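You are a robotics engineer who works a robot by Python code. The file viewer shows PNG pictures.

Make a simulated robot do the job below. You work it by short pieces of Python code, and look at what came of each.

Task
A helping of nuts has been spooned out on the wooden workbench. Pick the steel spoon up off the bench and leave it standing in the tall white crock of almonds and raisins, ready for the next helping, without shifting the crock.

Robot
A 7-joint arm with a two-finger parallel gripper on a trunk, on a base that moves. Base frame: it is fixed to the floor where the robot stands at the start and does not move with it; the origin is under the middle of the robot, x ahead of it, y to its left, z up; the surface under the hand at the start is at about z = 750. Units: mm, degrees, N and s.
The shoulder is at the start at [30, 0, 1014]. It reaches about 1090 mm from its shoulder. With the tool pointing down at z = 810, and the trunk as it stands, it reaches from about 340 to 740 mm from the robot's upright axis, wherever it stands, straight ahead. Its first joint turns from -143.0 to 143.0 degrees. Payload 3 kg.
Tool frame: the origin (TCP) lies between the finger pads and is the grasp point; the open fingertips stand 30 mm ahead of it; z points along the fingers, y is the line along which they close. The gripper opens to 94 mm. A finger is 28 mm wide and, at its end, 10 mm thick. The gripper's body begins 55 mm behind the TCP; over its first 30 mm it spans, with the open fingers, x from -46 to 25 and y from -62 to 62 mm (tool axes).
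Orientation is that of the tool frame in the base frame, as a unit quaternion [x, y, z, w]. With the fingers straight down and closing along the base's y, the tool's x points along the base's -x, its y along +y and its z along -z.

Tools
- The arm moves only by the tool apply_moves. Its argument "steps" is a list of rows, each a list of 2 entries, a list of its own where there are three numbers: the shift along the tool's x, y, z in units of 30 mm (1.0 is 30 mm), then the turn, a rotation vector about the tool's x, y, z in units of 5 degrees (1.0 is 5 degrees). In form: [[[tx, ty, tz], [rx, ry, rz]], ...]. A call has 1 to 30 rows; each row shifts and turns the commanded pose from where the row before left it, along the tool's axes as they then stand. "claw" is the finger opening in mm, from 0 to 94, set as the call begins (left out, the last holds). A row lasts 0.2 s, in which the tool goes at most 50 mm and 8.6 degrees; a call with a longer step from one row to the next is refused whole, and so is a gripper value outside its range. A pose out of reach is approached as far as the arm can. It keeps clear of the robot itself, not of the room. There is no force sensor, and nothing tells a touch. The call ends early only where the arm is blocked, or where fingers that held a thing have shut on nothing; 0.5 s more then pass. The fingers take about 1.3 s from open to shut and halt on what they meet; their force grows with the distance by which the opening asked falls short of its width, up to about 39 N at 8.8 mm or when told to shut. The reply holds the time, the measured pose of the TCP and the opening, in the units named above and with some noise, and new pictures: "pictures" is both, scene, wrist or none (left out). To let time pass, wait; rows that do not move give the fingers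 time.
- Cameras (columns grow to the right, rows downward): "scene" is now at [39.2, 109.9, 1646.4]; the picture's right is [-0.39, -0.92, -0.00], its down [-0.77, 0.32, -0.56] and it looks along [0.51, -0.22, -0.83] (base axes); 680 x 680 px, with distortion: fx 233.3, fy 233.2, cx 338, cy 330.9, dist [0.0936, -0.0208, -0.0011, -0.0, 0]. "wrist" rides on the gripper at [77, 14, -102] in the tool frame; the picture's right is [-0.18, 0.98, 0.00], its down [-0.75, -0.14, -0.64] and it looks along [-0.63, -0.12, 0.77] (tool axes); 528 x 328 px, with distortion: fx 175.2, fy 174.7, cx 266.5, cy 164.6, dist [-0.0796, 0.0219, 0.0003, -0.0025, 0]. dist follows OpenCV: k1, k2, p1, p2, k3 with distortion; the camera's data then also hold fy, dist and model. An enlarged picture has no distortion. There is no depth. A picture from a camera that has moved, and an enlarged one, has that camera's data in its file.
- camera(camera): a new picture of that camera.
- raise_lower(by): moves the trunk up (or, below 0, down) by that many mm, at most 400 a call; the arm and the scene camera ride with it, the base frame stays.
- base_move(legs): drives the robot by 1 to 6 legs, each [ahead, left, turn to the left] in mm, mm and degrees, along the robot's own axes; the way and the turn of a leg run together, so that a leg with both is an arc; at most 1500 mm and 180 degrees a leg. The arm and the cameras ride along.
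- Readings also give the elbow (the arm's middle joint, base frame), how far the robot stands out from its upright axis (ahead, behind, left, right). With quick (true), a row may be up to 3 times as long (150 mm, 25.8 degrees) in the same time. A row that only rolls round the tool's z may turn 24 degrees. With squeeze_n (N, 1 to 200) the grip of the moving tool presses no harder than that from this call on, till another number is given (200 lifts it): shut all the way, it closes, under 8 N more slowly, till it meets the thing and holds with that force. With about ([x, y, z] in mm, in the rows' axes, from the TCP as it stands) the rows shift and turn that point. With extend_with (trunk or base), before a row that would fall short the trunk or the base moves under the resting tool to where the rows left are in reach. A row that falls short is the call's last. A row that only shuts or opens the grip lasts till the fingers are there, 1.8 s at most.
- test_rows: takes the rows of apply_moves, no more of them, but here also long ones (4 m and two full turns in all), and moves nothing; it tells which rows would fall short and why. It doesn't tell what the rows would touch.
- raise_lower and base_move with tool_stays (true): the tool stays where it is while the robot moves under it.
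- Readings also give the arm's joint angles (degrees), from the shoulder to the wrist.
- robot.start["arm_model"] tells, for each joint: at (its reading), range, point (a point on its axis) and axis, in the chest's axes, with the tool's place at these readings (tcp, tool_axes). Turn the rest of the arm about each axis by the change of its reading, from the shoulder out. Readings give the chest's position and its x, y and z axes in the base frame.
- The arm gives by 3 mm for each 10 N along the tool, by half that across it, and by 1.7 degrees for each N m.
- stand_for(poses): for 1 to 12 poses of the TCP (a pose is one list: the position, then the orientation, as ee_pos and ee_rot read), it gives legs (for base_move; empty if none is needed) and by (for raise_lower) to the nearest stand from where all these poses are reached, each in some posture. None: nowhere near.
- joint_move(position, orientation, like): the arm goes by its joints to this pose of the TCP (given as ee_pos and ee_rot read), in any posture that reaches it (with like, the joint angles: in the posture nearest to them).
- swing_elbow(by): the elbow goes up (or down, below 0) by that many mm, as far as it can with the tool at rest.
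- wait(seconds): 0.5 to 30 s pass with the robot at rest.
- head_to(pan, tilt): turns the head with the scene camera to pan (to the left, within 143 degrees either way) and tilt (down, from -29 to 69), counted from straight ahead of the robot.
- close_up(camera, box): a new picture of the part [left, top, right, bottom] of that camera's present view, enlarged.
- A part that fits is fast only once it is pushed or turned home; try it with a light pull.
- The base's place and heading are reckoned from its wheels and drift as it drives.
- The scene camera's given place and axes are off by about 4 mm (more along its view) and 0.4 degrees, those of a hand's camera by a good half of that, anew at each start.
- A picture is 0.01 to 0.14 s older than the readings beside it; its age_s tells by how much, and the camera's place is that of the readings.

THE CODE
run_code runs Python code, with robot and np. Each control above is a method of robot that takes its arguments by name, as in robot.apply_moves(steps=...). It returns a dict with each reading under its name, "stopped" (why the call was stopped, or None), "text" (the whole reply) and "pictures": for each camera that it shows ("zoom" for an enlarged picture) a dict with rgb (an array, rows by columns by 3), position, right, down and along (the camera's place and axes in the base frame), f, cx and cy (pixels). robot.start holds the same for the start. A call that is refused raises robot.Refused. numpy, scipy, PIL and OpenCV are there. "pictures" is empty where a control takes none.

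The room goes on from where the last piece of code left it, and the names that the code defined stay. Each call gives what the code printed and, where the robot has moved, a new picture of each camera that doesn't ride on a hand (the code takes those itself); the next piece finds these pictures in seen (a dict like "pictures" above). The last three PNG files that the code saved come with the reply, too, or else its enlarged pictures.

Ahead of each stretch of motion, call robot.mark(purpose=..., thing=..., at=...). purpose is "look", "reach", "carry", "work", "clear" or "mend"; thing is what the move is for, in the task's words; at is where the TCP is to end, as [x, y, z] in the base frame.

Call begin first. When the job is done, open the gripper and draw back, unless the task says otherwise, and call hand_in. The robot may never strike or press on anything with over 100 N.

Request:
begin()

```text
The code runs in /workdir/runs/start0.
clock: 0.0
ee_pos: [414.2, -306.6, 1025.9]
ee_rot: [0.0, 1.0, 0.0, -0.001]
gripper_width: 94.2
joint angles: [37.9, 10.7, 0.8, 24.7, -1.9, 16.3, -37.6]
elbow: [288.8, -209.8, 1428.1]
trunk travel left (down, up): [-106.0, 284.0]
robot x, y, heading: [0.1, -1.7, -0.2]
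stands out: [482.0, 283.0, 256.0, 373.0]
chest position: [2.6, -1.2, 1097.9]
chest axes: [[1.0, 0.0, -0.0019], [0.0, 1.0, 0.0014], [0.0019, -0.0014, 1.0]]
head pan, tilt: [-22.8, 56.0]
at 0 s; pictures: scene
```

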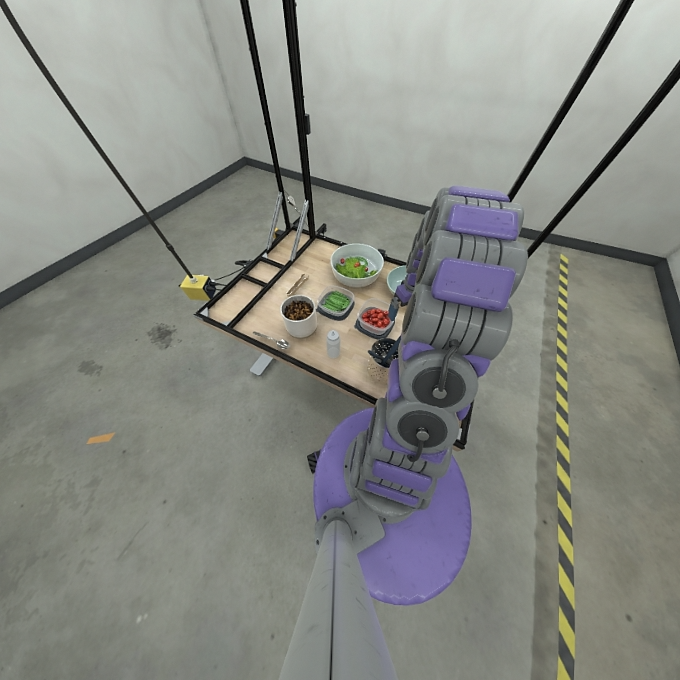

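```python
from PIL import Image
print(robot.start.keys())
print(robot.start['arm_model'])
def save(p,name):
    Image.fromarray(p['rgb']).save(name)
z1=robot.close_up(camera='scene',box=[220,220,440,420])
print(z1['text'])
z1=z1['pictures']['zoom']; save(z1,'z1.png')
z2=robot.close_up(camera='scene',box=[240,270,340,370])['pictures']['zoom']; save(z2,'z2.png')
w0=robot.camera(camera='wrist')['pictures']['wrist']; save(w0,'w0.png')
print({k:v for k,v in z2.items() if k!='rgb'}, z2['rgb'].shape)
print({k:v for k,v in w0.items() if k!='rgb'})
```

```text
dict_keys(['stopped', 'text', 'clock', 'ee_pos', 'ee_rot', 'gripper_width', 'joint angles', 'elbow', 'trunk travel left (down, up)', 'robot x, y, heading', 'stands out', 'chest position', 'chest axes', 'head pan, tilt', 'pictures', 'arm_model'])
{'at': [37.92, 10.74, 0.83, 24.73, -1.86, 16.27, -37.59], 'range': [[-141.0, 141.0], [-24.0, 37.0], [-36.0, 36.0], [-17.0, 37.0], [-164.0, 164.0], [-39.0, 39.0], [-172.0, 172.0]], 'point': [[28.1, 1.4, -84.1], [57.4, -21.4, 131.4], [113.9, -66.7, 247.0], [288.9, -210.1, 332.9], [329.7, -241.5, 288.2], [410.6, -303.7, 125.5], [410.8, -303.9, 65.5]], 'axis': [[0.0019, -0.0014, -1.0], [1.8437, 2.3666, 0.0001], [1.3369, -1.0414, -1.0622], [2.5058, 3.1163, 0.0985], [0.5982, -0.4603, -0.656], [1.8298, 2.3774, 0.0004], [0.0026, -0.0018, -1.0]], 'slides': [False, False, False, False, False, False, False], 'tcp': [411.1, -304.1, -69.5], 'tool_axes': [[-1.0, 0.0, -0.0026], [0.0, 1.0, -0.0018], [0.0026, -0.0018, -1.0]]}
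3.15 times; it has an f, cx and cy of its own
{'position': array([  39.2,  109.9, 1646.4]), 'right': array([-3.880e-01, -9.217e-01, -6.000e-04]), 'down': array([-0.7655,  0.3226, -0.5567]), 'along': array([ 0.5132, -0.2155, -0.8307]), 'f': 1592.6, 'cx': 662.6, 'cy': 413.2, 'age_s': 0.068} (680, 680, 3)
{'position': array([ 339. , -292.2, 1127.8]), 'right': array([1.849e-01, 9.827e-01, 8.000e-04]), 'down': array([ 0.7539, -0.1424,  0.6413]), 'along': array([ 0.6304, -0.118 , -0.7673]), 'f': 175.2, 'cx': 266.5, 'cy': 164.6, 'fy': 174.7, 'dist': array([-0.0796,  0.0219,  0.0003, -0.0025,  0.    ]), 'model': 'radial', 'age_s': 0.071}
at 0 s; pictures: z1.png, z2.png, w0.png
```

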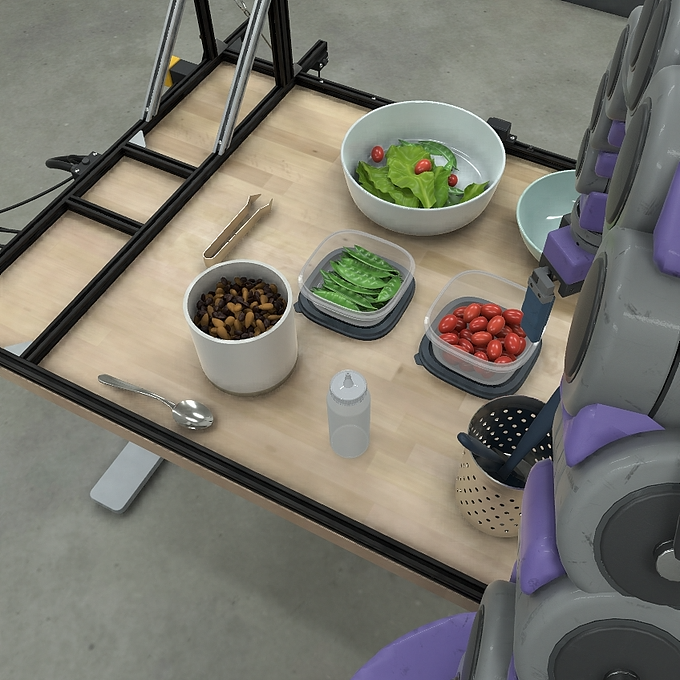

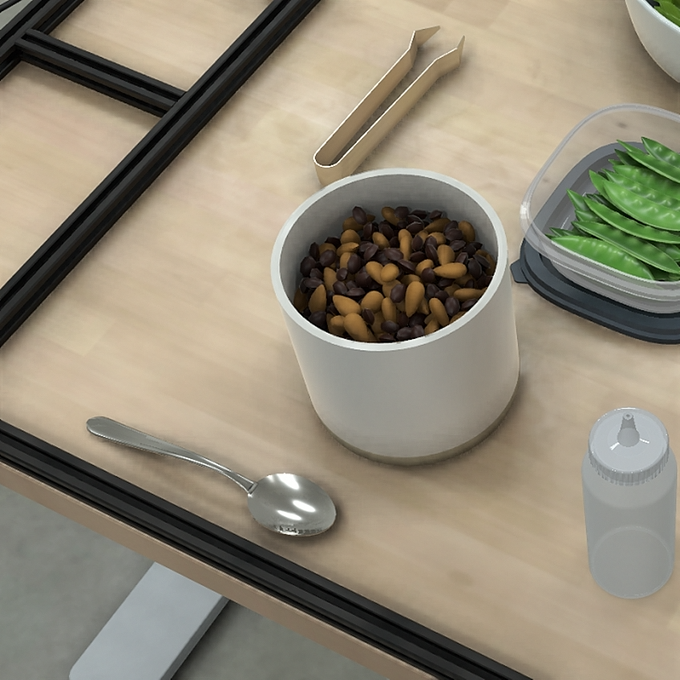

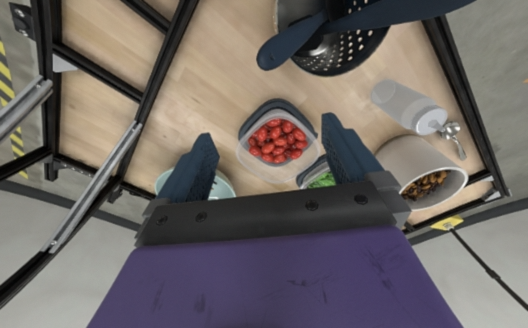

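```python
z3=robot.close_up(camera='scene',box=[246,314,296,364])['pictures']['zoom']; save(z3,'z3.png')
z4=robot.close_up(camera='scene',box=[272,288,326,342])['pictures']['zoom']; save(z4,'z4.png')
z5=robot.close_up(camera='wrist',box=[360,90,510,230])['pictures']['zoom']; save(z5,'z5.png')
import cv2
def ray(p,u,v):
    if 'dist' in p and p['dist'] is not None and np.any(p['dist']):
        K=np.array([[p['f'],0,p['cx']],[0,p.get('fy',p['f']),p['cy']],[0,0,1]])
        x,y=cv2.undistortPointsIter(np.array([[[u,v]]],float),K,np.array(p['dist'],float),None,None,(3,100,1e-9))[0,0]
    else:
        x=(u-p['cx'])/p['f'];y=(v-p['cy'])/p.get('fy',p['f'])
    d=p['along']+x*p['right']+y*p['down']
    return np.array(p['position'],float),d/np.linalg.norm(d)
def onz(p,u,v,z):
    o,d=ray(p,u,v); return o+d*(z-o[2])/d[2]
def proj(p,P):
    P=np.atleast_2d(P)-p['position']
    c=np.stack([P@p['right'],P@p['down'],P@p['along']],1)
    K=np.array([[p['f'],0,p['cx']],[0,p.get('fy',p['f']),p['cy']],[0,0,1]])
    d=np.array(p['dist'],float) if 'dist' in p else np.zeros(5)
    return cv2.projectPoints(c,np.zeros(3),np.zeros(3),K,d)[0][:,0]
def tri(*obs):
    A=np.zeros((3,3));b=np.zeros(3);rs=[]
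    for p,u,v in obs:
        o,d=ray(p,u,v);M=np.eye(3)-np.outer(d,d);A+=M;b+=M@o;rs.append((o,M))
    P=np.linalg.solve(A,b)
    return P,[float(np.linalg.norm(M@(P-o))) for o,M in rs]
np.set_printoptions(precision=2,suppress=True)
for uv in [(88,424),(250,488),(335,517),(292,505)]: print(onz(z2,*uv,755))
print(z5['rgb'].shape)
```

```text
[731.58 237.3  755.  ]
[640.38 149.9  755.  ]
[597.69 104.88 755.  ]
[617.21 128.06 755.  ]
(328, 528, 3)
at 0 s; pictures: z3.png, z4.png, z5.png
```

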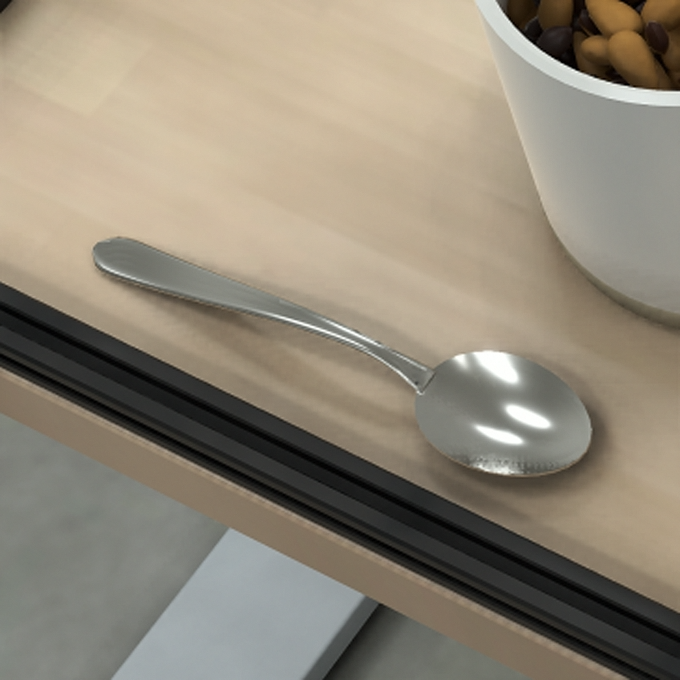

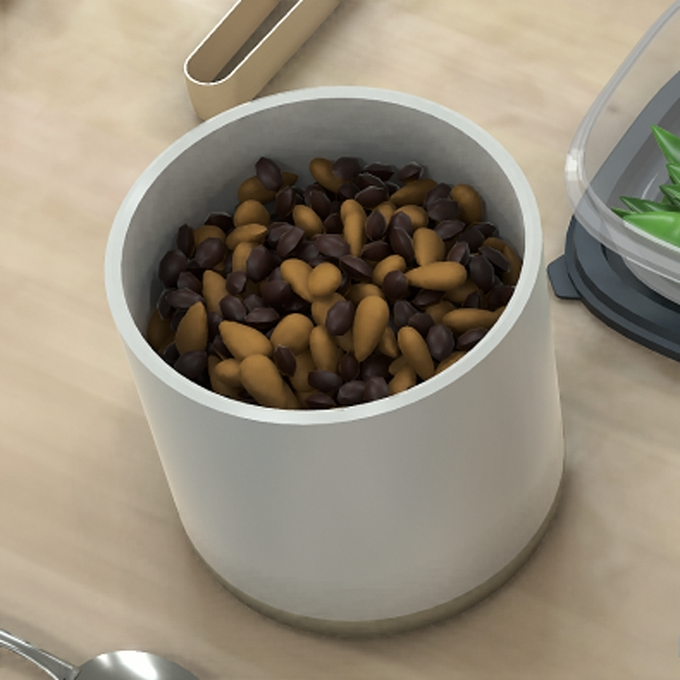

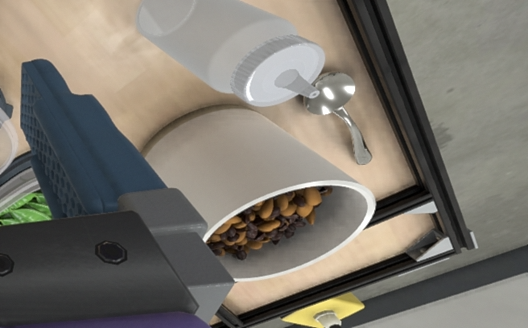

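```python
print('handle end',tri((z3,95,252),(z5,364,164)))
print('neck',tri((z3,425,381),(z5,339,110)))
print('nozzle',tri((z2,628,414),(z5,316,94)))
from scipy.optimize import least_squares
rim4=[(106,268),(135,180),(200,124),(270,95),(350,86),(440,103),(510,156),(541,225),(528,305),(480,366),(400,410),(320,424),(230,415),(160,378),(122,330)]
rim5=[(376,203),(360,183),(330,179),(290,186),(250,203),(215,226),(360,236),(320,261),(280,274),(245,281)]
def res(q):
    r=[]
    for p,pts in ((z4,rim4),(z5,rim5)):
        for uv in pts:
            P=onz(p,*uv,q[2]); r.append(np.hypot(P[0]-q[0],P[1]-q[1])-q[3])
    return r
s=least_squares(res,[680,30,880,65]);print(s.x,s.fun)
bot4=[(195,553),(250,605),(310,629),(370,636),(440,622),(500,588),(545,535)]
for z in (740,750,760):
    pts=np.array([onz(z4,*uv,z) for uv in bot4])
    q=least_squares(lambda q:np.hypot(pts[:,0]-q[0],pts[:,1]-q[1])-q[2],[680,30,60]);print(z,q.x)
print('rail inner',[onz(z1,*uv,770) for uv in [(30,364),(488,586)]])
print('left rail',[onz(z1,*uv,770) for uv in [(40,362),(290,88)]])
print('struts',[onz(z1,*uv,770) for uv in [(220,152),(282,86),(148,120)]])
print('tongs',[onz(z1,*uv,755) for uv in [(208,262),(265,203)]])
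print('holder',tri((z1,462,436),(w0,262,64)))
```

```text
handle end (array([744.99, 239.21, 741.98]), [2.7329302965524644, 2.7329302965524787])
neck (array([640.11, 148.18, 756.22]), [1.6069419141516972, 1.6069419141517167])
nozzle (array([496.38, -61.5 , 916.88]), [0.3664056245524141, 0.36640562455223386])
[685.23  21.3  882.36  73.21] [-0.42  0.55 -0.03 -0.32 -0.81 -0.52 -1.5  -0.9   0.32  1.13  1.02  0.22
  0.48 -0.08 -0.74 -2.61 -1.63 -0.31  0.6  -0.14  1.54  2.01  1.87 -1.32
  1.57]
740 [693.4   20.8   72.12]
750 [686.19  21.78  71.32]
760 [678.97  22.76  70.53]
rail inner [array([781.72, 322.03, 770.  ]), array([ 237.98, -135.12,  770.  ])]
left rail [array([779.68, 308.12, 770.  ]), array([1247.82, -243.09,  770.  ])]
struts [array([1120.39,  -64.29,  770.  ]), array([1259.82, -230.89,  770.  ]), array([1259.29,   33.62,  770.  ])]
tongs [array([887.05,  28.08, 755.  ]), array([ 980.76, -100.73,  755.  ])]
holder (array([ 454.02, -281.62,  636.8 ]), [51.93430031567855, 51.93430031567837])
at 0 s; pictures: none, as the robot has not moved
```

```python
a=robot.close_up(camera='scene',box=[130,170,330,380])['pictures']['zoom']; save(a,'a.png')
b=robot.close_up(camera='scene',box=[370,270,425,325])['pictures']['zoom']; save(b,'b.png')
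c=robot.close_up(camera='wrist',box=[140,80,400,240])['pictures']['zoom']; save(c,'c.png')
from scipy.spatial.transform import Rotation as R, Slerp
k=np.array([0,0,1.])
def frame(s,n,al):
    al=np.radians(al); z=s*np.cos(al)-n*np.sin(al); x=s*np.sin(al)+n*np.cos(al)
    return R.from_matrix(np.stack([x,np.cross(z,x),z],1))
s0=np.array([-0.72,-0.69,0]);s0/=np.linalg.norm(s0)
for al in (45,55,65,75,90):
    Rg=frame(s0,k,al); g=np.array([705,208,758])-22*Rg.as_matrix()[:,2]
    h=np.array([-1,0,0.]);Ri=frame(-k,h,al); i=np.array([690,21,935])-22*Ri.as_matrix()[:,2]
    r=robot.stand_for(poses=[list(g)+list(Rg.as_quat()),list(i)+list(Ri.as_quat()),list(i+120*k)+list(Ri.as_quat())])
    print(al,r['text'])
print(onz(z1,105,505,20),onz(z1,150,450,20))
```

```text
45 legs: [[150.0, 150.0, 0.0]]
by: 0.0
55 legs: [[150.0, 225.0, 0.0]]
by: 0.0
65 legs: [[75.0, 75.0, 0.0]]
by: 0.0
75 legs: [[75.0, 150.0, 0.0]]
by: 0.0
90 legs: []
by: 0.0
[933.2  402.17  20.  ] [1036.37  268.48   20.  ]
at 0 s; pictures: scene, a.png, b.png, c.png
```

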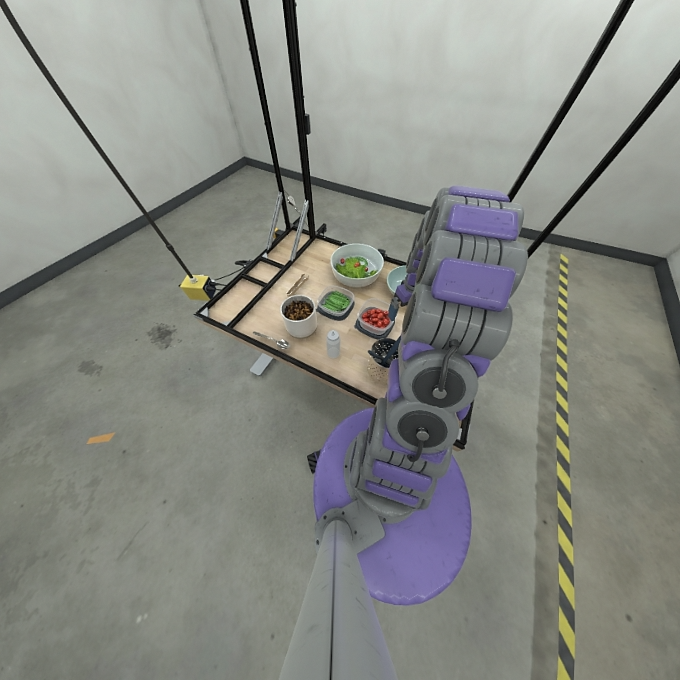

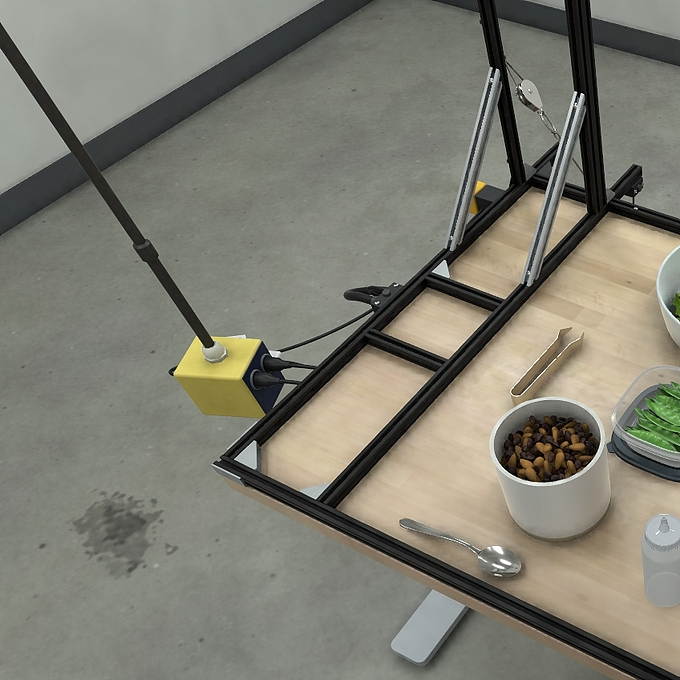

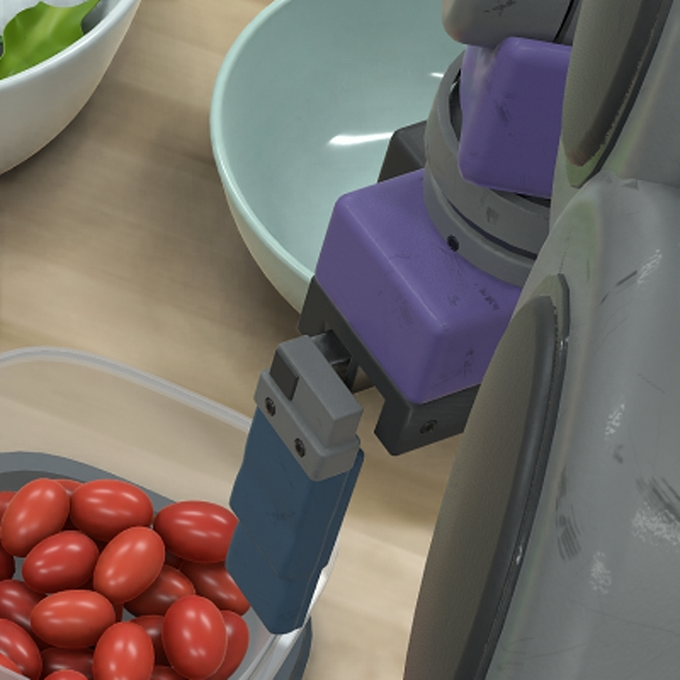

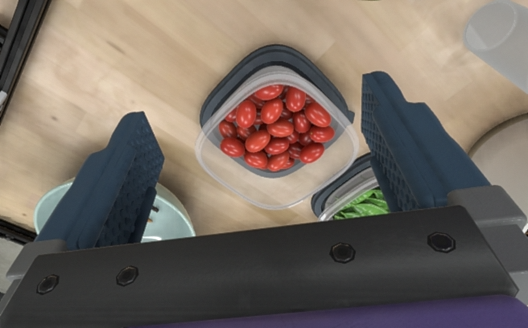

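```python
st=robot.start
p0=np.array(st['ee_pos']);R0=R.from_quat(st['ee_rot'])
def ontool(p,u,v,y,pp,RR):
    o,d=ray(p,u,v);o=RR.inv().apply(o-pp);d=RR.inv().apply(d)
    return o+d*(y-o[1])/d[1]
print('left finger inner',[ontool(c,*uv,-47,p0,R0) for uv in [(143,111),(164,156),(157,182),(157,192),(140,240),(95,247)]])
print('right finger inner',[ontool(c,*uv,47,p0,R0) for uv in [(363,74),(361,128),(371,152),(371,165),(390,210)]])
print('scene outer',[ontool(b,*uv,57,p0,R0) for uv in [(272,633),(227,568),(238,520),(230,503),(257,408),(312,480)]])
print('scene inner',[ontool(b,*uv,47,p0,R0) for uv in [(302,625),(364,452)]])
c2=robot.close_up(camera='wrist',box=[150,120,250,205])['pictures']['zoom']; save(c2,'c2.png')
c3=robot.close_up(camera='wrist',box=[300,100,400,190])['pictures']['zoom']; save(c3,'c3.png')
am=st['arm_model']
def fk(q,all=False):
    T=np.eye(4);pts=[]
    for i in range(7):
        ax=np.array(am['axis'][i]);pt=np.array(am['point'][i])
        pts.append(T[:3,:3]@pt+T[:3,3])
        Rm=R.from_rotvec(ax*np.radians(q[i]-am['at'][i])).as_matrix()
        A=np.eye(4);A[:3,:3]=Rm;A[:3,3]=pt-Rm@pt;T=T@A
    P=T[:3,:3]@np.array(am['tcp'])+T[:3,3];Rm=T[:3,:3]@np.array(am['tool_axes']).T
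    return (P,R.from_matrix(Rm),np.array(pts)) if all else (P,R.from_matrix(Rm))
rng=np.array(am['range'])
def ik(P,Rt,q0,chest,Rc=R.identity()):
    P=Rc.inv().apply(P-chest);Rt=Rc.inv()*Rt
    sc=np.array([np.linalg.norm(a) for a in am['axis']])
    def f(q):
        p,r=fk(q);return np.r_[p-P,200*(r.inv()*Rt).as_rotvec(),0.02*(q-q0)*sc]
    s=least_squares(f,np.clip(q0,rng[:,0]+.01,rng[:,1]-.01),bounds=(rng[:,0],rng[:,1]))
    return s.x,np.linalg.norm(s.fun[:6])
ch0=np.array(st['chest position'])
for d in (0,150,220,300,400):
  ch=ch0+d*np.array([.74,.67,0])
  for al in (45,55,65):
    Rg=frame(s0,k,al); g=np.array([705,208,758])-22*Rg.as_matrix()[:,2]
    q,e=ik(g,Rg,np.array([-15,15,0,20,0,16,-37.]),ch)
    print(d,al,q,round(e,1))
    for ha in (180,135,225):
        h=np.array([np.cos(np.radians(ha)),np.sin(np.radians(ha)),0.]);Ri=frame(-k,h,al); i=np.array([690,21,935])-22*Ri.as_matrix()[:,2]
        q2,e2=ik(i+120*k,Ri,q,ch);q3,e3=ik(i,Ri,q2,ch)
        print('     ',ha,q2,round(e2,1),q3,round(e3,1))
```

```text
left finger inner [array([ 11.97, -47.  ,  28.89]), array([-13.58, -47.  ,  29.53]), array([-14.91, -47.  ,  11.86]), array([-17.32, -47.  ,   7.82]), array([-16.34, -47.  , -19.86]), array([  4.62, -47.  , -39.08])]
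right finger inner [array([12.08, 47.  , 27.5 ]), array([-14.82,  47.  ,  29.13]), array([-15.73,  47.  ,  11.91]), array([-22.14,  47.  ,  11.1 ]), array([-22.39,  47.  , -15.24])]
scene outer [array([ 2.1 , 57.  , 40.27]), array([-23.19,  57.  ,  40.65]), array([-24.3 ,  57.  ,  19.96]), array([-29.4 ,  57.  ,  18.24]), array([-29.26,  57.  , -22.51]), array([ -0.98,  57.  , -23.92])]
scene inner [array([ 2.14, 47.  , 41.71]), array([  3.75,  47.  , -35.93])]
0 45 [-22.16  29.07  -0.85   2.96 -15.26  29.19 -23.37] 180.7
      180 [-18.64  33.78  13.06 -17.     8.74  34.18   0.5 ] 0.0 [-47.45  37.    31.13 -10.36  23.06  24.89  -1.98] 0.1
      135 [-33.56  30.69  12.15 -11.   -34.83  33.36  38.11] 0.0 [-31.88  34.27  10.66  -9.54 -31.76  29.6   49.81] 0.0
      225 [ 11.19  31.75   0.99 -12.99  38.68  35.   -36.87] 0.0 [ 10.94  35.17   1.03 -11.34  37.36  30.48 -47.01] 0.0
0 55 [-21.2   29.06  -0.64   2.92 -12.14  27.81 -22.99] 156.0
      180 [-30.91  35.83  22.87 -17.    18.1   29.62   2.41] 0.0 [-57.11  37.    36.    -7.68  25.89  20.1   -5.17] 16.0
      135 [-33.61  32.52  10.28 -12.03 -42.05  31.4   41.18] 0.0 [-32.14  35.71   8.69  -9.87 -41.56  27.68  55.43] 0.0
      225 [ 16.32  33.33  -0.82 -13.7   45.21  32.2  -38.08] 0.0 [ 16.15  36.5   -0.65 -11.45  45.18  27.88 -51.38] 0.0
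0 65 [-20.21  29.12  -0.43   2.89  -9.01  26.35 -23.19] 131.6
      180 [-51.89  37.    36.   -13.35  26.88  23.26   0.8 ] 8.8 [-58.9   37.    36.    -6.07  25.89  15.44  -6.27] 35.9
      135 [-34.56  34.08   9.25 -12.26 -50.    28.97  45.9 ] 0.0 [-33.3   36.79   7.56  -9.23 -52.54  25.54  63.51] 0.0
      225 [ 19.81  34.82  -1.72 -13.83  52.27  29.2  -41.9 ] 0.0 [ 41.35  37.   -15.89  -8.66  44.29  23.74 -60.83] 0.1
150 45 [-18.03  30.33  -1.04   3.01 -18.04  33.48 -26.16] 88.7
      180 [-31.03  35.8   36.   -17.    42.56  36.11  -5.77] 27.8 [-38.04  37.    36.   -11.93  36.62  32.55 -12.8 ] 66.4
      135 [-49.28  36.26  33.39 -17.    -7.02  37.22  29.83] 0.0 [-61.18  37.    36.    -9.43  -9.86  30.84  39.89] 36.2
      225 [-17.57  34.    33.71 -13.42  68.63  39.   -48.25] 1.2 [-26.6   37.    36.    -8.33  67.01  34.46 -65.03] 14.3
150 55 [-16.79  30.21  -0.81   2.96 -14.62  32.16 -26.27] 64.1
      180 [-28.69  37.    36.   -17.    48.73  32.86  -5.47] 47.5 [-36.99  37.    36.   -11.42  39.89  30.53 -15.32] 92.5
      135 [-57.63  37.    36.   -15.54 -12.6   34.35  32.99] 16.0 [-67.42  37.    36.    -7.13 -22.18  27.39  48.78] 50.3
      225 [  7.55  36.22  19.55 -17.    75.68  36.23 -38.98] 0.0 [-24.81  37.    36.    -6.16  75.76  33.44 -73.18] 24.6
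150 65 [-15.43  30.16  -0.57   2.92 -11.05  30.79 -27.04] 39.6
      180 [-27.17  37.    36.   -17.    51.77  31.27  -6.85] 69.5 [-35.56  37.    36.   -10.32  45.41  27.92 -20.87] 117.7
      135 [-62.87  37.    36.   -13.78 -22.76  31.55  37.13] 36.1 [-74.45  37.    36.    -3.35 -39.66  23.01  66.58] 57.4
      225 [-17.11  37.    36.   -11.26  90.75  33.67 -54.86] 7.4 [-23.88  37.    36.    -3.37  85.07  32.81 -84.  ] 30.4
220 45 [-15.41  31.14  -1.13   3.05 -19.7   35.11 -27.75] 48.2
      180 [-19.06  35.56  36.   -17.    54.72  38.26 -10.91] 54.7 [-26.96  37.    36.   -13.22  44.66  36.11 -17.58] 89.8
      135 [-47.61  36.37  36.   -17.    -5.6   38.71  25.67] 31.9 [-53.34  37.    36.   -10.96  -6.47  34.18  33.16] 72.5
      225 [-17.34  18.24  36.     0.69   4.47  39.   -94.74] 85.7 [  16.54   14.08   36.     23.68   -8.36   12.98 -108.  ] 0.0
220 55 [-14.    30.96  -0.9    2.99 -16.11  33.84 -28.18] 23.9
      180 [-14.79  37.    36.   -17.    64.87  34.68 -12.15] 71.5 [-24.85  37.    36.   -12.69  49.63  34.37 -20.91] 115.3
      135 [-50.47  37.    36.   -17.   -10.63  37.17  27.94] 46.7 [-60.63  37.    36.    -8.52 -19.27  30.5   41.95] 90.1
      225 [-10.81  19.2   36.     2.77  17.96  39.   -99.36] 92.3 [  19.99   16.     36.     23.65    8.89   14.78 -127.15] 0.0
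220 65 [-12.71  30.11  -0.45   4.28 -12.21  31.48 -28.8 ] 0.2
      180 [-12.65  37.    36.   -17.    69.14  33.18 -14.34] 90.0 [-22.43  37.    36.   -11.2   57.05  32.04 -28.83] 139.7
      135 [-52.37  37.    36.   -17.   -15.02  36.02  28.64] 67.4 [-71.12  37.    36.    -2.87 -41.97  24.28  67.06] 99.9
      225 [  27.46   11.87   36.     26.16    7.04   15.86 -120.53] 0.0 [  21.21   17.95   36.     23.13   21.73   17.94 -140.43] 0.0
300 45 [-11.71  32.21  -1.25   3.18 -21.98  36.49 -29.76] 4.3
      180 [ -2.97  36.39  36.   -17.    72.61  39.   -16.31] 71.1 [-13.21  37.    36.   -14.11  54.66  39.   -23.87] 107.6
      135 [-40.61  36.49  36.   -17.    -6.56  39.    20.38] 73.8 [-40.02  37.    36.   -13.46   2.06  38.26  23.55] 106.9
      225 [ 32.45   8.18  33.12  27.1  -20.29  15.63 -92.76] 0.0 [  28.47   13.9    36.     24.97  -14.4    14.03 -110.83] 0.0
300 55 [-11.32  27.21  -0.24  11.67 -17.69  27.6  -24.91] 0.0
      180 [ 34.47   9.8   20.18  35.23 -31.02  -9.38 -34.48] 0.0 [ 30.43  16.87  22.98  32.84 -42.31 -12.8  -33.96] 0.0
      135 [ 12.11   9.81 -13.77  35.32  34.22 -11.49  19.76] 0.0 [ 14.64  17.25 -15.63  32.9   39.36 -15.33  23.59] 0.0
      225 [  35.61    9.58   36.     26.86  -12.74   16.62 -105.56] 0.0 [  31.28   15.78   36.     24.42    0.83   16.25 -127.75] 0.0
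300 65 [ -8.61  24.81  -0.78  15.88 -14.57  21.35 -24.84] 0.0
      180 [ 36.33  11.88  22.85  35.88 -42.01 -13.41 -34.95] 0.0 [ 30.73  18.7   25.18  32.76 -53.96 -16.34 -31.65] 0.0
      135 [ 10.76  12.12 -13.37  35.87  39.64 -17.23  19.97] 0.0 [ 14.08  19.38 -15.12  32.73  45.43 -20.24  21.85] 0.0
      225 [  38.39   11.64   36.     26.66    0.31   18.09 -120.41] 0.0 [  32.02   17.7    36.     23.49   12.52   19.58 -139.6 ] 0.0
400 45 [ -6.66  26.46  -1.44  16.46 -23.79  25.17 -19.9 ] 0.0
      180 [ 48.26   7.61  20.89  35.12 -38.97  -2.42 -33.47] 0.0 [ 45.68  15.    22.89  33.33 -45.2   -6.68 -39.16] 0.0
      135 [ 29.13   8.32  -5.14  36.7   12.85 -11.56  10.4 ] 0.0 [ 29.79  16.63  -5.81  34.72  14.43 -17.08  13.55] 0.0
      225 [  45.94    8.37   31.7    27.2   -18.54   18.42 -102.68] 0.0 [  41.08   13.74   35.98   24.92  -19.5    16.9  -115.93] 0.0
400 55 [ -3.04  24.58  -3.17  19.51 -20.33  19.83 -19.86] 0.0
      180 [ 51.42   9.31  22.37  36.13 -51.13  -6.63 -29.48] 0.0 [ 47.83  16.62  24.84  33.72 -59.42  -9.98 -34.09] 0.0
      135 [ 26.68  10.41  -9.09  37.    16.93 -15.97  18.13] 12.7 [ 28.48  18.89 -10.54  34.99  21.8  -21.97  21.39] 0.0
      225 [  50.98   11.95   -2.8    31.63 -102.48  -20.62   19.83] 0.0 [ 50.71  18.    -1.28  29.31 -99.32 -19.16  10.4 ] 0.0
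400 65 [  0.6   23.21  -4.69  21.98 -16.11  14.64 -22.42] 0.0
      180 [ 52.36  11.66  18.76  36.65 -59.27 -13.26 -23.27] 0.0 [ 48.26  18.87  21.    33.52 -66.56 -16.03 -26.84] 0.0
      135 [ 27.82  13.72  -2.73  37.    18.95 -23.9    7.02] 22.1 [ 28.83  21.57  -3.65  34.6   19.15 -28.53  11.49] 0.0
      225 [ 53.67  13.71  -3.51  30.84 -99.16 -24.01  15.81] 0.0 [ 53.89  19.79  -2.61  28.02 -97.75 -22.84   8.96] 0.0
at 0 s; pictures: c2.png, c3.png
```

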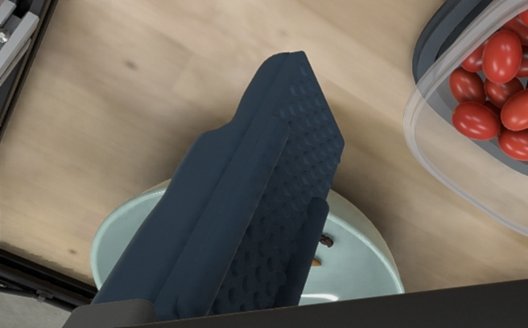

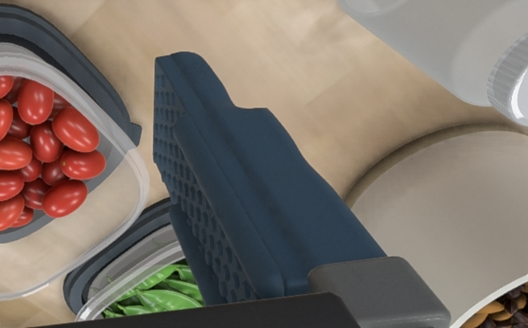

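```python
def interp(wps,step=30,astep=6):
    out=[]
    for (pa,ra),(pb,rb) in zip(wps[:-1],wps[1:]):
        n=int(max(1,np.ceil(np.linalg.norm(pb-pa)/step),np.ceil(np.degrees((ra.inv()*rb).magnitude())/astep)))
        sl=Slerp([0,1],R.concatenate([ra,rb]))
        for i in range(1,n+1): out.append((pa+(pb-pa)*i/n,sl(i/n),i==n))
    return out
u=np.array([np.cos(np.radians(41.5)),np.sin(np.radians(41.5)),0])
def hv(a): return np.array([np.cos(np.radians(a)),np.sin(np.radians(a)),0.])
for d in (280,330):
  ch=ch0+d*u
  for al in (55,65):
    Rg=frame(s0,k,al); g=np.array([700,204,760])-22*Rg.as_matrix()[:,2]
    q=np.array(am['at'])
    for P,Rr,e_ in interp([(p0+d*u,R0),(g+120*k,Rg),(g,Rg)]): q,e=ik(P,Rr,q,ch)
    print(d,al,q,round(e,1)); qg=q
    for ha in (160,180,200,224):
        h=hv(ha);le=np.radians(10)
        s1=-k*np.cos(le)+h*np.sin(le);n1=h*np.cos(le)+k*np.sin(le)
        Ri=frame(s1,n1,al); i=np.array([685,21,925])-55*h-22*Ri.as_matrix()[:,2]
        q=qg;qs=[];em=0
        for P,Rr,e_ in interp([(g,Rg),(g+100*k,Rg),(i-120*s1,Ri),(i,Ri)]):
            q,e=ik(P,Rr,q,ch);qs.append(q);em=max(em,e)
        qs=np.array(qs)
        print('    ',ha,qs[-5].round(),qs[-1].round(),round(em,1),np.abs(np.diff(qs,axis=0)).max().round())
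for z in (950,1000,1050): P=onz(z1,462,436,z);print(P,P[:2]@[.643,-.765])
print([onz(z1,*uv,750)[:2]@[.643,-.765] for uv in [(2,368),(475,602)]])
```

```text
280 55 [ -4.14  27.78  -6.47  10.09 -13.63  29.35 -22.88] 0.0
     160 [20. 11.  2. 31.  1. -7. -5.] [ 20.  16.   2.  30.  -1. -11.  -4.] 0.0 2.0
     180 [ 21.  11.  19.  30. -15.  -3. -37.] [ 19.  15.  24.  29. -27.  -6. -36.] 0.0 4.0
     200 [ 22.  10.  29.  29. -12.   4. -73.] [  24.   16.   36.   28.   21.    3. -126.] 1.8 41.0
     224 [  23.   11.   28.   27.   -0.   12. -101.] [  20.   15.   33.   25.   -1.   11. -114.] 0.0 7.0
280 65 [ -1.99  25.02  -7.59  14.79  -8.02  22.61 -23.39] 0.0
     160 [ 20.  11.   4.  32.  -0. -12.  -7.] [ 20.  18.   4.  30.  -3. -17.  -6.] 0.0 2.0
     180 [ 22.  10.  23.  31. -26.  -7. -34.] [ 19.  16.  27.  30. -41. -10. -31.] 0.0 5.0
     200 [  27.   11.   36.   30.    9.    3. -109.] [  29.   18.   36.   30.   59.    6. -172.] 12.3 34.0
     224 [  24.   11.   34.   27.   -1.   13. -108.] [  22.   17.   36.   24.   10.   14. -130.] 0.0 7.0
330 55 [ -0.05  25.62  -8.96  15.18 -11.67  24.61 -20.95] 0.0
     160 [ 27.  11.   6.  32.  -5.  -8. -12.] [ 26.  16.   7.  31.  -8. -12. -12.] 0.0 2.0
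     180 [ 28.  10.  21.  31. -20.  -3. -41.] [ 27.  15.  26.  30. -32.  -6. -42.] 0.0 4.0
     200 [ 30.  10.  30.  30. -17.   4. -75.] [  31.   16.   36.   29.    4.    3. -114.] 0.1 27.0
     224 [  30.   11.   29.   28.   -6.   12. -101.] [  27.   15.   34.   26.   -8.   12. -114.] 0.0 6.0
330 65 [  0.78  23.76  -8.78  18.49  -7.41  18.77 -23.68] 0.0
     160 [ 27.  11.   8.  33.  -8. -13. -13.] [ 26.  18.   9.  32. -13. -18. -13.] 0.0 2.0
     180 [ 30.  10.  25.  32. -32.  -6. -37.] [ 28.  16.  29.  31. -49.  -9. -34.] 0.0 5.0
     200 [  35.   11.   36.   31.   -3.    4. -101.] [  37.   19.   36.   30.   52.    6. -172.] 5.9 35.0
     224 [  31.   10.   35.   28.   -8.   14. -107.] [  29.   16.   36.   25.    4.   15. -130.] 0.0 6.0
[ 352.24 -136.3   950.  ] 330.76294558204336
[ 329.77 -118.62 1000.  ] 302.7883012984389
[ 307.29 -100.95 1050.  ] 274.81365701483435
[np.float64(239.14497714865547), np.float64(238.1455307282886)]
at 0 s; pictures: none, as the robot has not moved
```

```python
robot.mark(purpose='reach',thing='steel spoon',at=[709,213,778])
r=robot.base_move(legs=[[226,198,0]])
print(r['text'])
sc=robot.camera(camera='scene')['pictures']['scene']
def zoom_at(cam,p,P,half):
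    uv=proj(p,P)[0]
    return robot.close_up(camera=cam,box=[int(uv[0]-half),int(uv[1]-half),int(uv[0]+half),int(uv[1]+half)])['pictures']['zoom']
y3=zoom_at('scene',sc,[665,170,755],30);save(y3,'y3.png')
y4=zoom_at('scene',sc,[685,21,830],32);save(y4,'y4.png')
w1=robot.camera(camera='wrist')['pictures']['wrist']; save(w1,'w1.png')
```

```text
clock: 2.4
ee_pos: [634.6, -112.0, 1025.9]
ee_rot: [0.003, 1.0, 0.001, -0.001]
gripper_width: 94.2
joint angles: [38.0, 10.8, 0.9, 24.7, -1.9, 16.3, -37.6]
elbow: [511.0, -16.2, 1428.8]
trunk travel left (down, up): [-106.0, 284.0]
robot x, y, heading: [218.7, 197.0, -0.1]
stands out: [482.0, 279.0, 262.0, 374.0]
chest position: [223.6, 195.2, 1097.3]
chest axes: [[1.0, -0.0057, -0.0018], [0.0057, 1.0, 0.0015], [0.0018, -0.0015, 1.0]]
head pan, tilt: [-22.8, 56.0]
at 2 s; pictures: scene, y3.png, y4.png, w1.png
```

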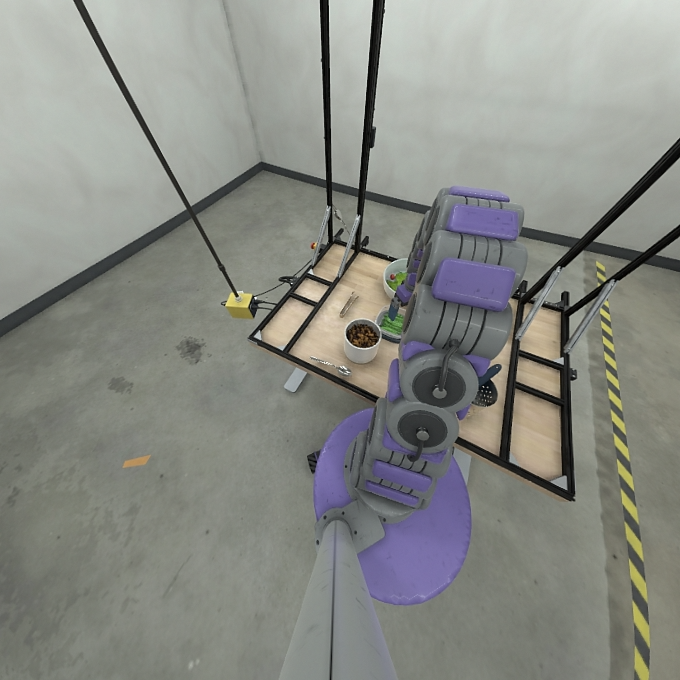

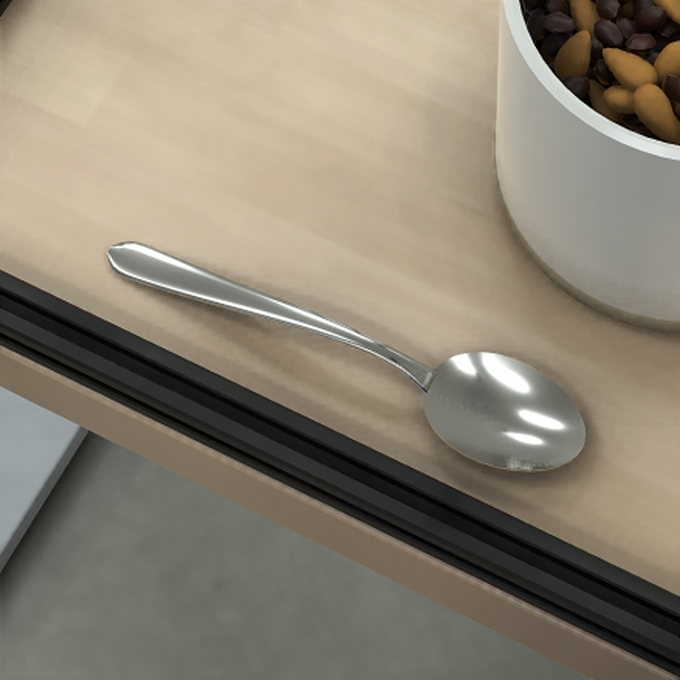

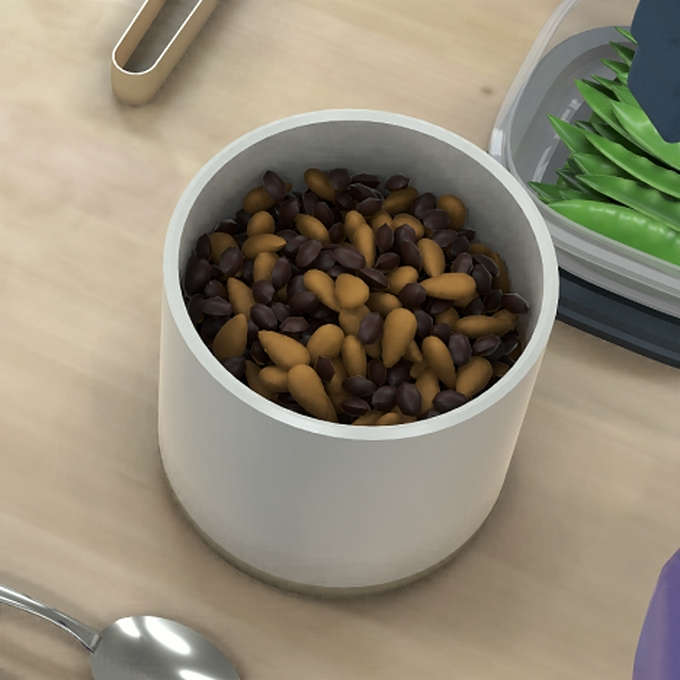

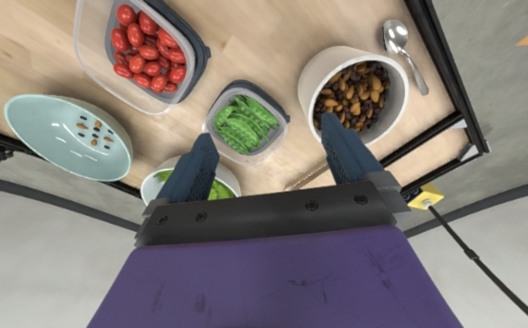

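```python
cur=r
y5=robot.close_up(camera='wrist',box=[360,12,460,102])['pictures']['zoom']
y6=robot.close_up(camera='wrist',box=[290,38,420,152])['pictures']['zoom']
def save2(p,name,f=2):
    im=Image.fromarray(p['rgb']);im.resize((im.width*f,im.height*f),Image.LANCZOS).save(name)
save2(y5,'y5.png');save2(y6,'y6.png')
```

```text
at 2 s; pictures: y5.png, y6.png
```

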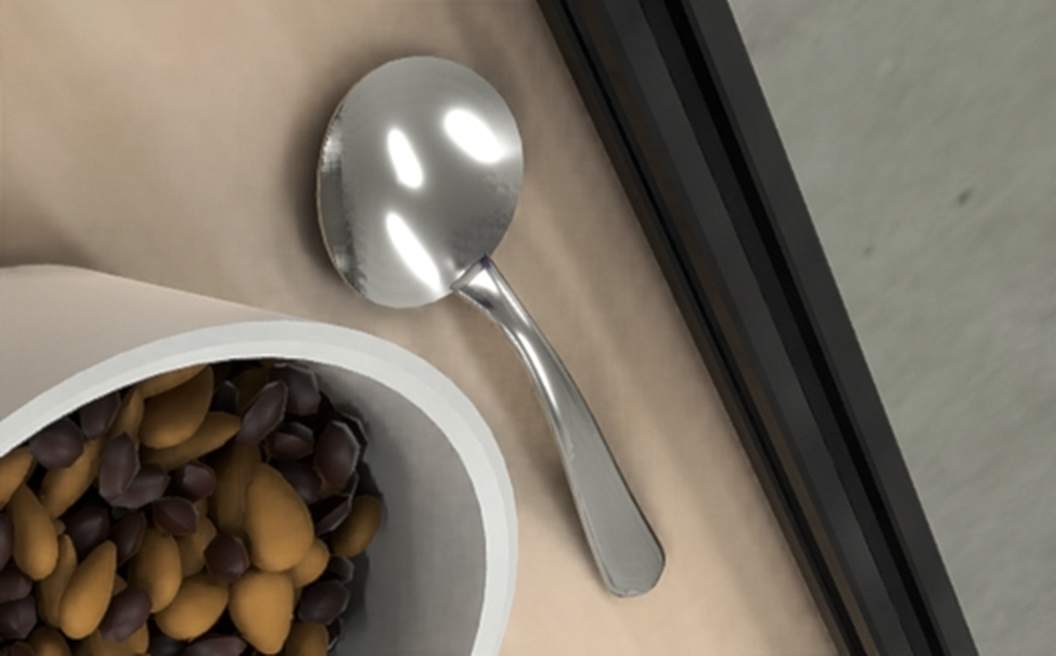

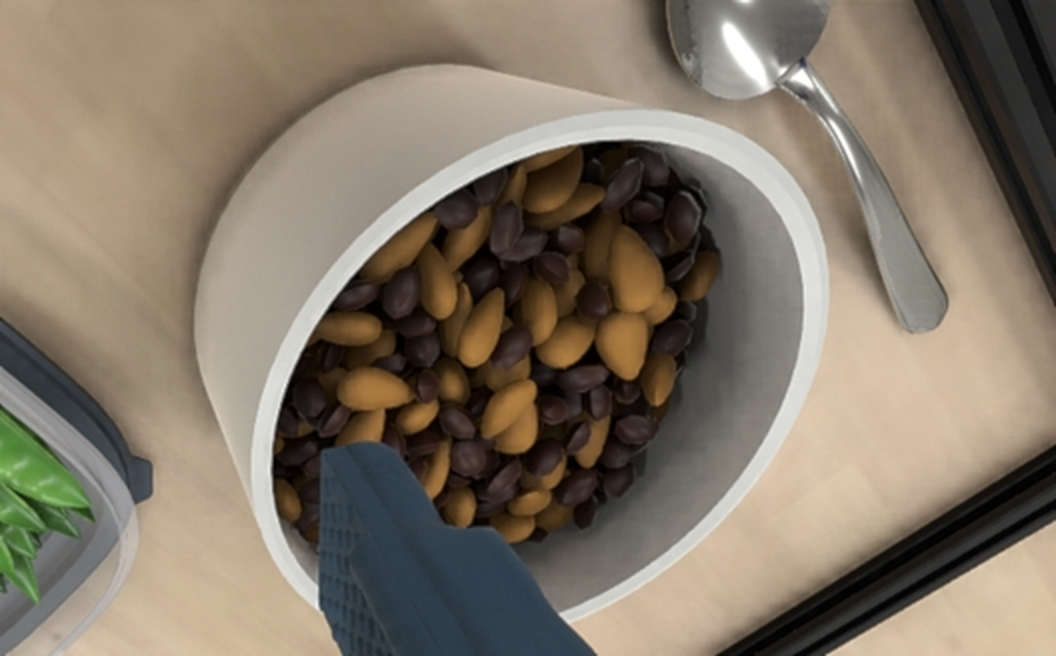

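```python
H=lambda u,v:(u/2-.25,v/2-.25)
print('end',tri((y3,108,254),(y5,*H(634,596))))
print('neck',tri((y3,430,381),(y5,*H(470,273))))
def match(pa,ptsa,pb,curveb):
    cb=np.array(curveb,float);t=np.linspace(0,len(cb)-1,300)
    cb=np.stack([np.interp(t,range(len(cb)),cb[:,i]) for i in (0,1)],1)
    out=[]
    for a_ in ptsa:
        best=min((tri((pa,*a_),(pb,*b_)) for b_ in cb),key=lambda x:x[1][0]);out.append(best[0])
    return np.array(out)
cs=[(108,254),(130,260),(170,273),(220,292),(270,308),(320,325),(360,339),(395,357),(430,381),(505,411),(584,440)]
cw=[H(*x) for x in [(634,596),(630,560),(606,500),(578,430),(550,372),(522,328),(495,298),(470,273)]]
print(match(y3,cs[:9],y5,cw))
# assume vertical plane
rimS=[(163,280),(180,205),(230,148),(290,118),(355,109),(430,121),(500,163),(545,225),(558,285),(540,350),(490,405),(430,432),(365,440),(290,427),(220,387),(178,335)]
rimW=[H(*x) for x in [(250,460),(280,350),(350,250),(440,172),(540,124),(640,109),(740,135),(805,195),(829,290),(812,390),(760,480),(680,558),(600,610)]]
def res(q):
    r=[]
    for p,pts in ((y4,rimS),(y6,rimW)):
        for uv in pts:
            P=onz(p,*uv,q[2]); r.append(np.hypot(P[0]-q[0],P[1]-q[1])-q[3])
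    return r
s=least_squares(res,[680,30,880,65]);print(s.x,s.fun)
for a_,b_ in [((285,350),(622,345)),((312,390),(634,268)),((450,286),(373,388)),((398,335),(482,328)),((351,291),(510,405)),((231,338),(658,378))]:
    print('nut',tri((y4,*a_),(y6,*H(*b_))))
print([onz(y3,*uv,755) for uv in cs])
print('rail',[onz(y3,*uv,770) for uv in [(0,270),(300,412),(680,597)]])
print('rail w',[onz(y5,*H(*uv),750) for uv in [(537,0),(838,655)]])
print(y3['position'],y5['position'])
```

```text
end (array([742.84, 236.4 , 740.18]), [0.3416089788592863, 0.34160897885943126])
neck (array([637.54, 146.31, 755.24]), [1.3652409995548564, 1.3652409995549384])
[[742.52 236.38 739.93]
 [734.58 229.86 744.27]
 [720.54 218.3  749.82]
 [703.71 204.25 753.96]
 [687.59 190.13 759.06]
 [671.99 176.35 763.41]
 [659.85 165.41 765.99]
 [648.89 156.17 764.36]
 [638.07 146.95 757.47]]
[685.34  19.61 879.34  73.59] [ 0.3  -0.69 -0.67  0.11  0.51  1.02 -0.21 -1.42 -1.8  -2.45 -2.25 -2.11
 -1.59 -0.64  0.16  0.68  1.81  1.6   1.2   1.7   1.83  1.56  0.92  0.79
  0.25  0.7   0.26 -0.95 -0.64]
nut (array([676.05,  53.79, 856.97]), [0.8665569343126496, 0.8665569343126294])
nut (array([655.45,  52.35, 857.96]), [1.447650777864133, 1.4476507778640837])
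nut (array([675.57, -15.4 , 857.94]), [1.7353654913406367, 1.7353654913405059])
nut (array([663.21,  13.17, 859.74]), [1.5304764061053289, 1.5304764061053269])
nut (array([685.57,  22.06, 863.49]), [1.4448928108116514, 1.4448928108115209])
nut (array([690.5 ,  68.82, 852.67]), [1.3334840251045494, 1.333484025104571])
[array([734.6 , 237.55, 755.  ]), array([728.95, 230.78, 755.  ]), array([717.91, 218.82, 755.  ]), array([703.12, 204.37, 755.  ]), array([689.62, 189.6 , 755.  ]), array([675.84, 175.1 , 755.  ]), array([664.75, 163.64, 755.  ]), array([652.96, 154.56, 755.  ]), array([639.08, 146.5 , 755.  ]), array([617.47, 126.12, 755.  ]), array([595.94, 104.52, 755.  ])]
rail [array([736.08, 277.53, 770.  ]), array([639.94, 196.59, 770.  ]), array([525.09, 102.09, 770.  ])]
rail w [array([582.03, 147.22, 750.  ]), array([771.96, 301.88, 750.  ])]
[ 261.9  306.9 1646.5] [ 559.   -96.5 1127.7]
at 2 s; pictures: none, as the robot has not moved
```

```python
def pose(r): return np.array(r['ee_pos'],float),R.from_quat(r['ee_rot'])
def torows(p,Rr,path):
    rows=[]
    for P,Q in path:
        rows.append([list(map(float,Rr.inv().apply(P-p)/30)),list(map(float,np.degrees((Rr.inv()*Q).as_rotvec())/5))]);p,Rr=P,Q
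    return rows
def ease(n,ramp=0.25):
    t=(np.arange(n)+.5)/n;v=np.minimum(1,np.minimum(t,1-t)/ramp);return np.cumsum(v)/v.sum()
def bez(ctrl,Ra,Rb,n,r0=0,r1=1,ramp=.25):
    from math import comb
    ctrl=np.array(ctrl,float);m=len(ctrl)-1;t=np.linspace(0,1,400)
    C=sum(comb(m,i)*(t**i*(1-t)**(m-i))[:,None]*ctrl[i] for i in range(m+1))
    L=np.r_[0,np.cumsum(np.linalg.norm(np.diff(C,axis=0),axis=1))];L/=L[-1]
    sl=Slerp([0,1],R.concatenate([Ra,Rb]))
    return [(np.array([np.interp(e,L,C[:,i]) for i in range(3)]),sl(float(np.clip((e-r0)/(r1-r0),0,1)))) for e in ease(n,ramp)]
s0=np.array([638-742.5,147-236.4,0]);s0/=np.linalg.norm(s0);print(s0)
pc,Rc=pose(cur);ch=np.array(cur['chest position'])
for al in (55,60):
    Rg=frame(s0,k,al);zt=Rg.as_matrix()[:,2]; g=np.array([703,204,762])-23*zt
    q=np.array(cur['joint angles'])
    for P,Rr,e_ in interp([(pc,Rc),(g-40*zt+50*k,Rg)]): q,e=ik(P,Rr,q,ch)
    print(al,'pre',q,round(e,1))
    q,e=ik(g,Rg,q,ch);print(al,q,round(e,1)); qg=q
    for ha in (160,175,190,220):
        h=hv(ha);Ri=frame(-k,h,al); i=np.array([685,21,928])-15*h-23*Ri.as_matrix()[:,2]
        q=qg;qs=[];em=0
        wp=[(g,Rg),(g+100*k,Rg),(i+120*k,Ri),(i,Ri)]
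        for P,Rr,e_ in interp(wp):
            q,e=ik(P,Rr,q,ch);qs.append(q);em=max(em,e)
        qs=np.array(qs)
        print('    ',ha,qs[-5].round(),qs[-1].round(),round(em,1),np.abs(np.diff(qs,axis=0)).max().round())
        print('      ',robot.test_rows(steps=torows(pc,Rc,[(g-40*zt+50*k,Rg)]+wp))['text'])
```

```text
[-0.76 -0.65  0.  ]
55 pre [ -3.26  22.98  -7.87  13.64  -7.91  29.39 -21.68] 0.0
55 [ -2.31  27.12  -6.87  11.24 -12.06  28.61 -20.91] 0.0
     160 [ 23.  11.   1.  36.  -3. -17.  -2.] [ 23.  18.   1.  33.  -3. -21.  -2.] 0.0 3.0
       would fall short: row 4, 5 (row 4: joint 4 at its end (1 is at the shoulder); short by 71.0 mm and 29.0 degrees; the last pose is in reach with the trunk moved by 200.0 mm; with extend_with the robot looks for a place from which the rows are in reach)
     175 [ 30.  10.  13.  35. -25. -13. -22.] [ 27.  18.  15.  33. -31. -17. -23.] 0.0 4.0
       would fall short: row 4, 5 (row 4: joint 4 at its end (1 is at the shoulder); short by 64.0 mm and 24.0 degrees; the last pose is in reach with the trunk moved by 150.0 mm; with extend_with the robot looks for a place from which the rows are in reach)
     190 [ 36.  10.  30.  34. -40.  -3. -47.] [ 30.  15.  36.  32. -64.  -5. -39.] 0.0 8.0
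       would fall short: row 4, 5 (row 4: joint 4 at its end (1 is at the shoulder); short by 39.0 mm and 14.0 degrees; the last pose is in reach with the trunk moved by 50.0 mm; with extend_with the robot looks for a place from which the rows are in reach)
     220 [  37.   10.   35.   28.   -9.   13. -106.] [  32.   16.   36.   26.    6.   13. -131.] 0.0 7.0
       every row is in reach
60 pre [ -2.69  21.53  -8.12  15.94  -5.24  26.12 -22.54] 0.0
60 [ -1.24  25.69  -7.53  13.64  -9.26  25.2  -20.95] 0.0
     160 [ 23.  12.   2.  36.  -3. -20.  -3.] [ 22.  20.   2.  33.  -4. -23.  -3.] 0.0 3.0
       would fall short: row 4, 5 (row 4: joint 4 at its end (1 is at the shoulder); short by 91.0 mm and 36.0 degrees; the last pose is in reach with the trunk moved by 200.0 mm; with extend_with the robot looks for a place from which the rows are in reach)
     175 [ 30.  12.  14.  36. -28. -16. -23.] [ 27.  19.  16.  33. -35. -19. -23.] 0.0 4.0
       would fall short: row 4, 5 (row 4: joint 4 at its end (1 is at the shoulder); short by 87.0 mm and 33.0 degrees; the last pose is in reach with the trunk moved by 150.0 mm; with extend_with the robot looks for a place from which the rows are in reach)
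     190 [ 37.  10.  32.  34. -50.  -4. -43.] [ 30.  16.  36.  32. -73.  -7. -32.] 0.0 9.0
       would fall short: row 4, 5 (row 4: joint 4 at its end (1 is at the shoulder); short by 64.0 mm and 23.0 degrees; the last pose is in reach with the trunk moved by 50.0 mm; with extend_with the robot looks for a place from which the rows are in reach)
     220 [  38.   11.   36.   28.   -4.   14. -114.] [  33.   17.   36.   26.   13.   15. -138.] 0.0 9.0
       every row is in reach
at 2 s; pictures: scene
```

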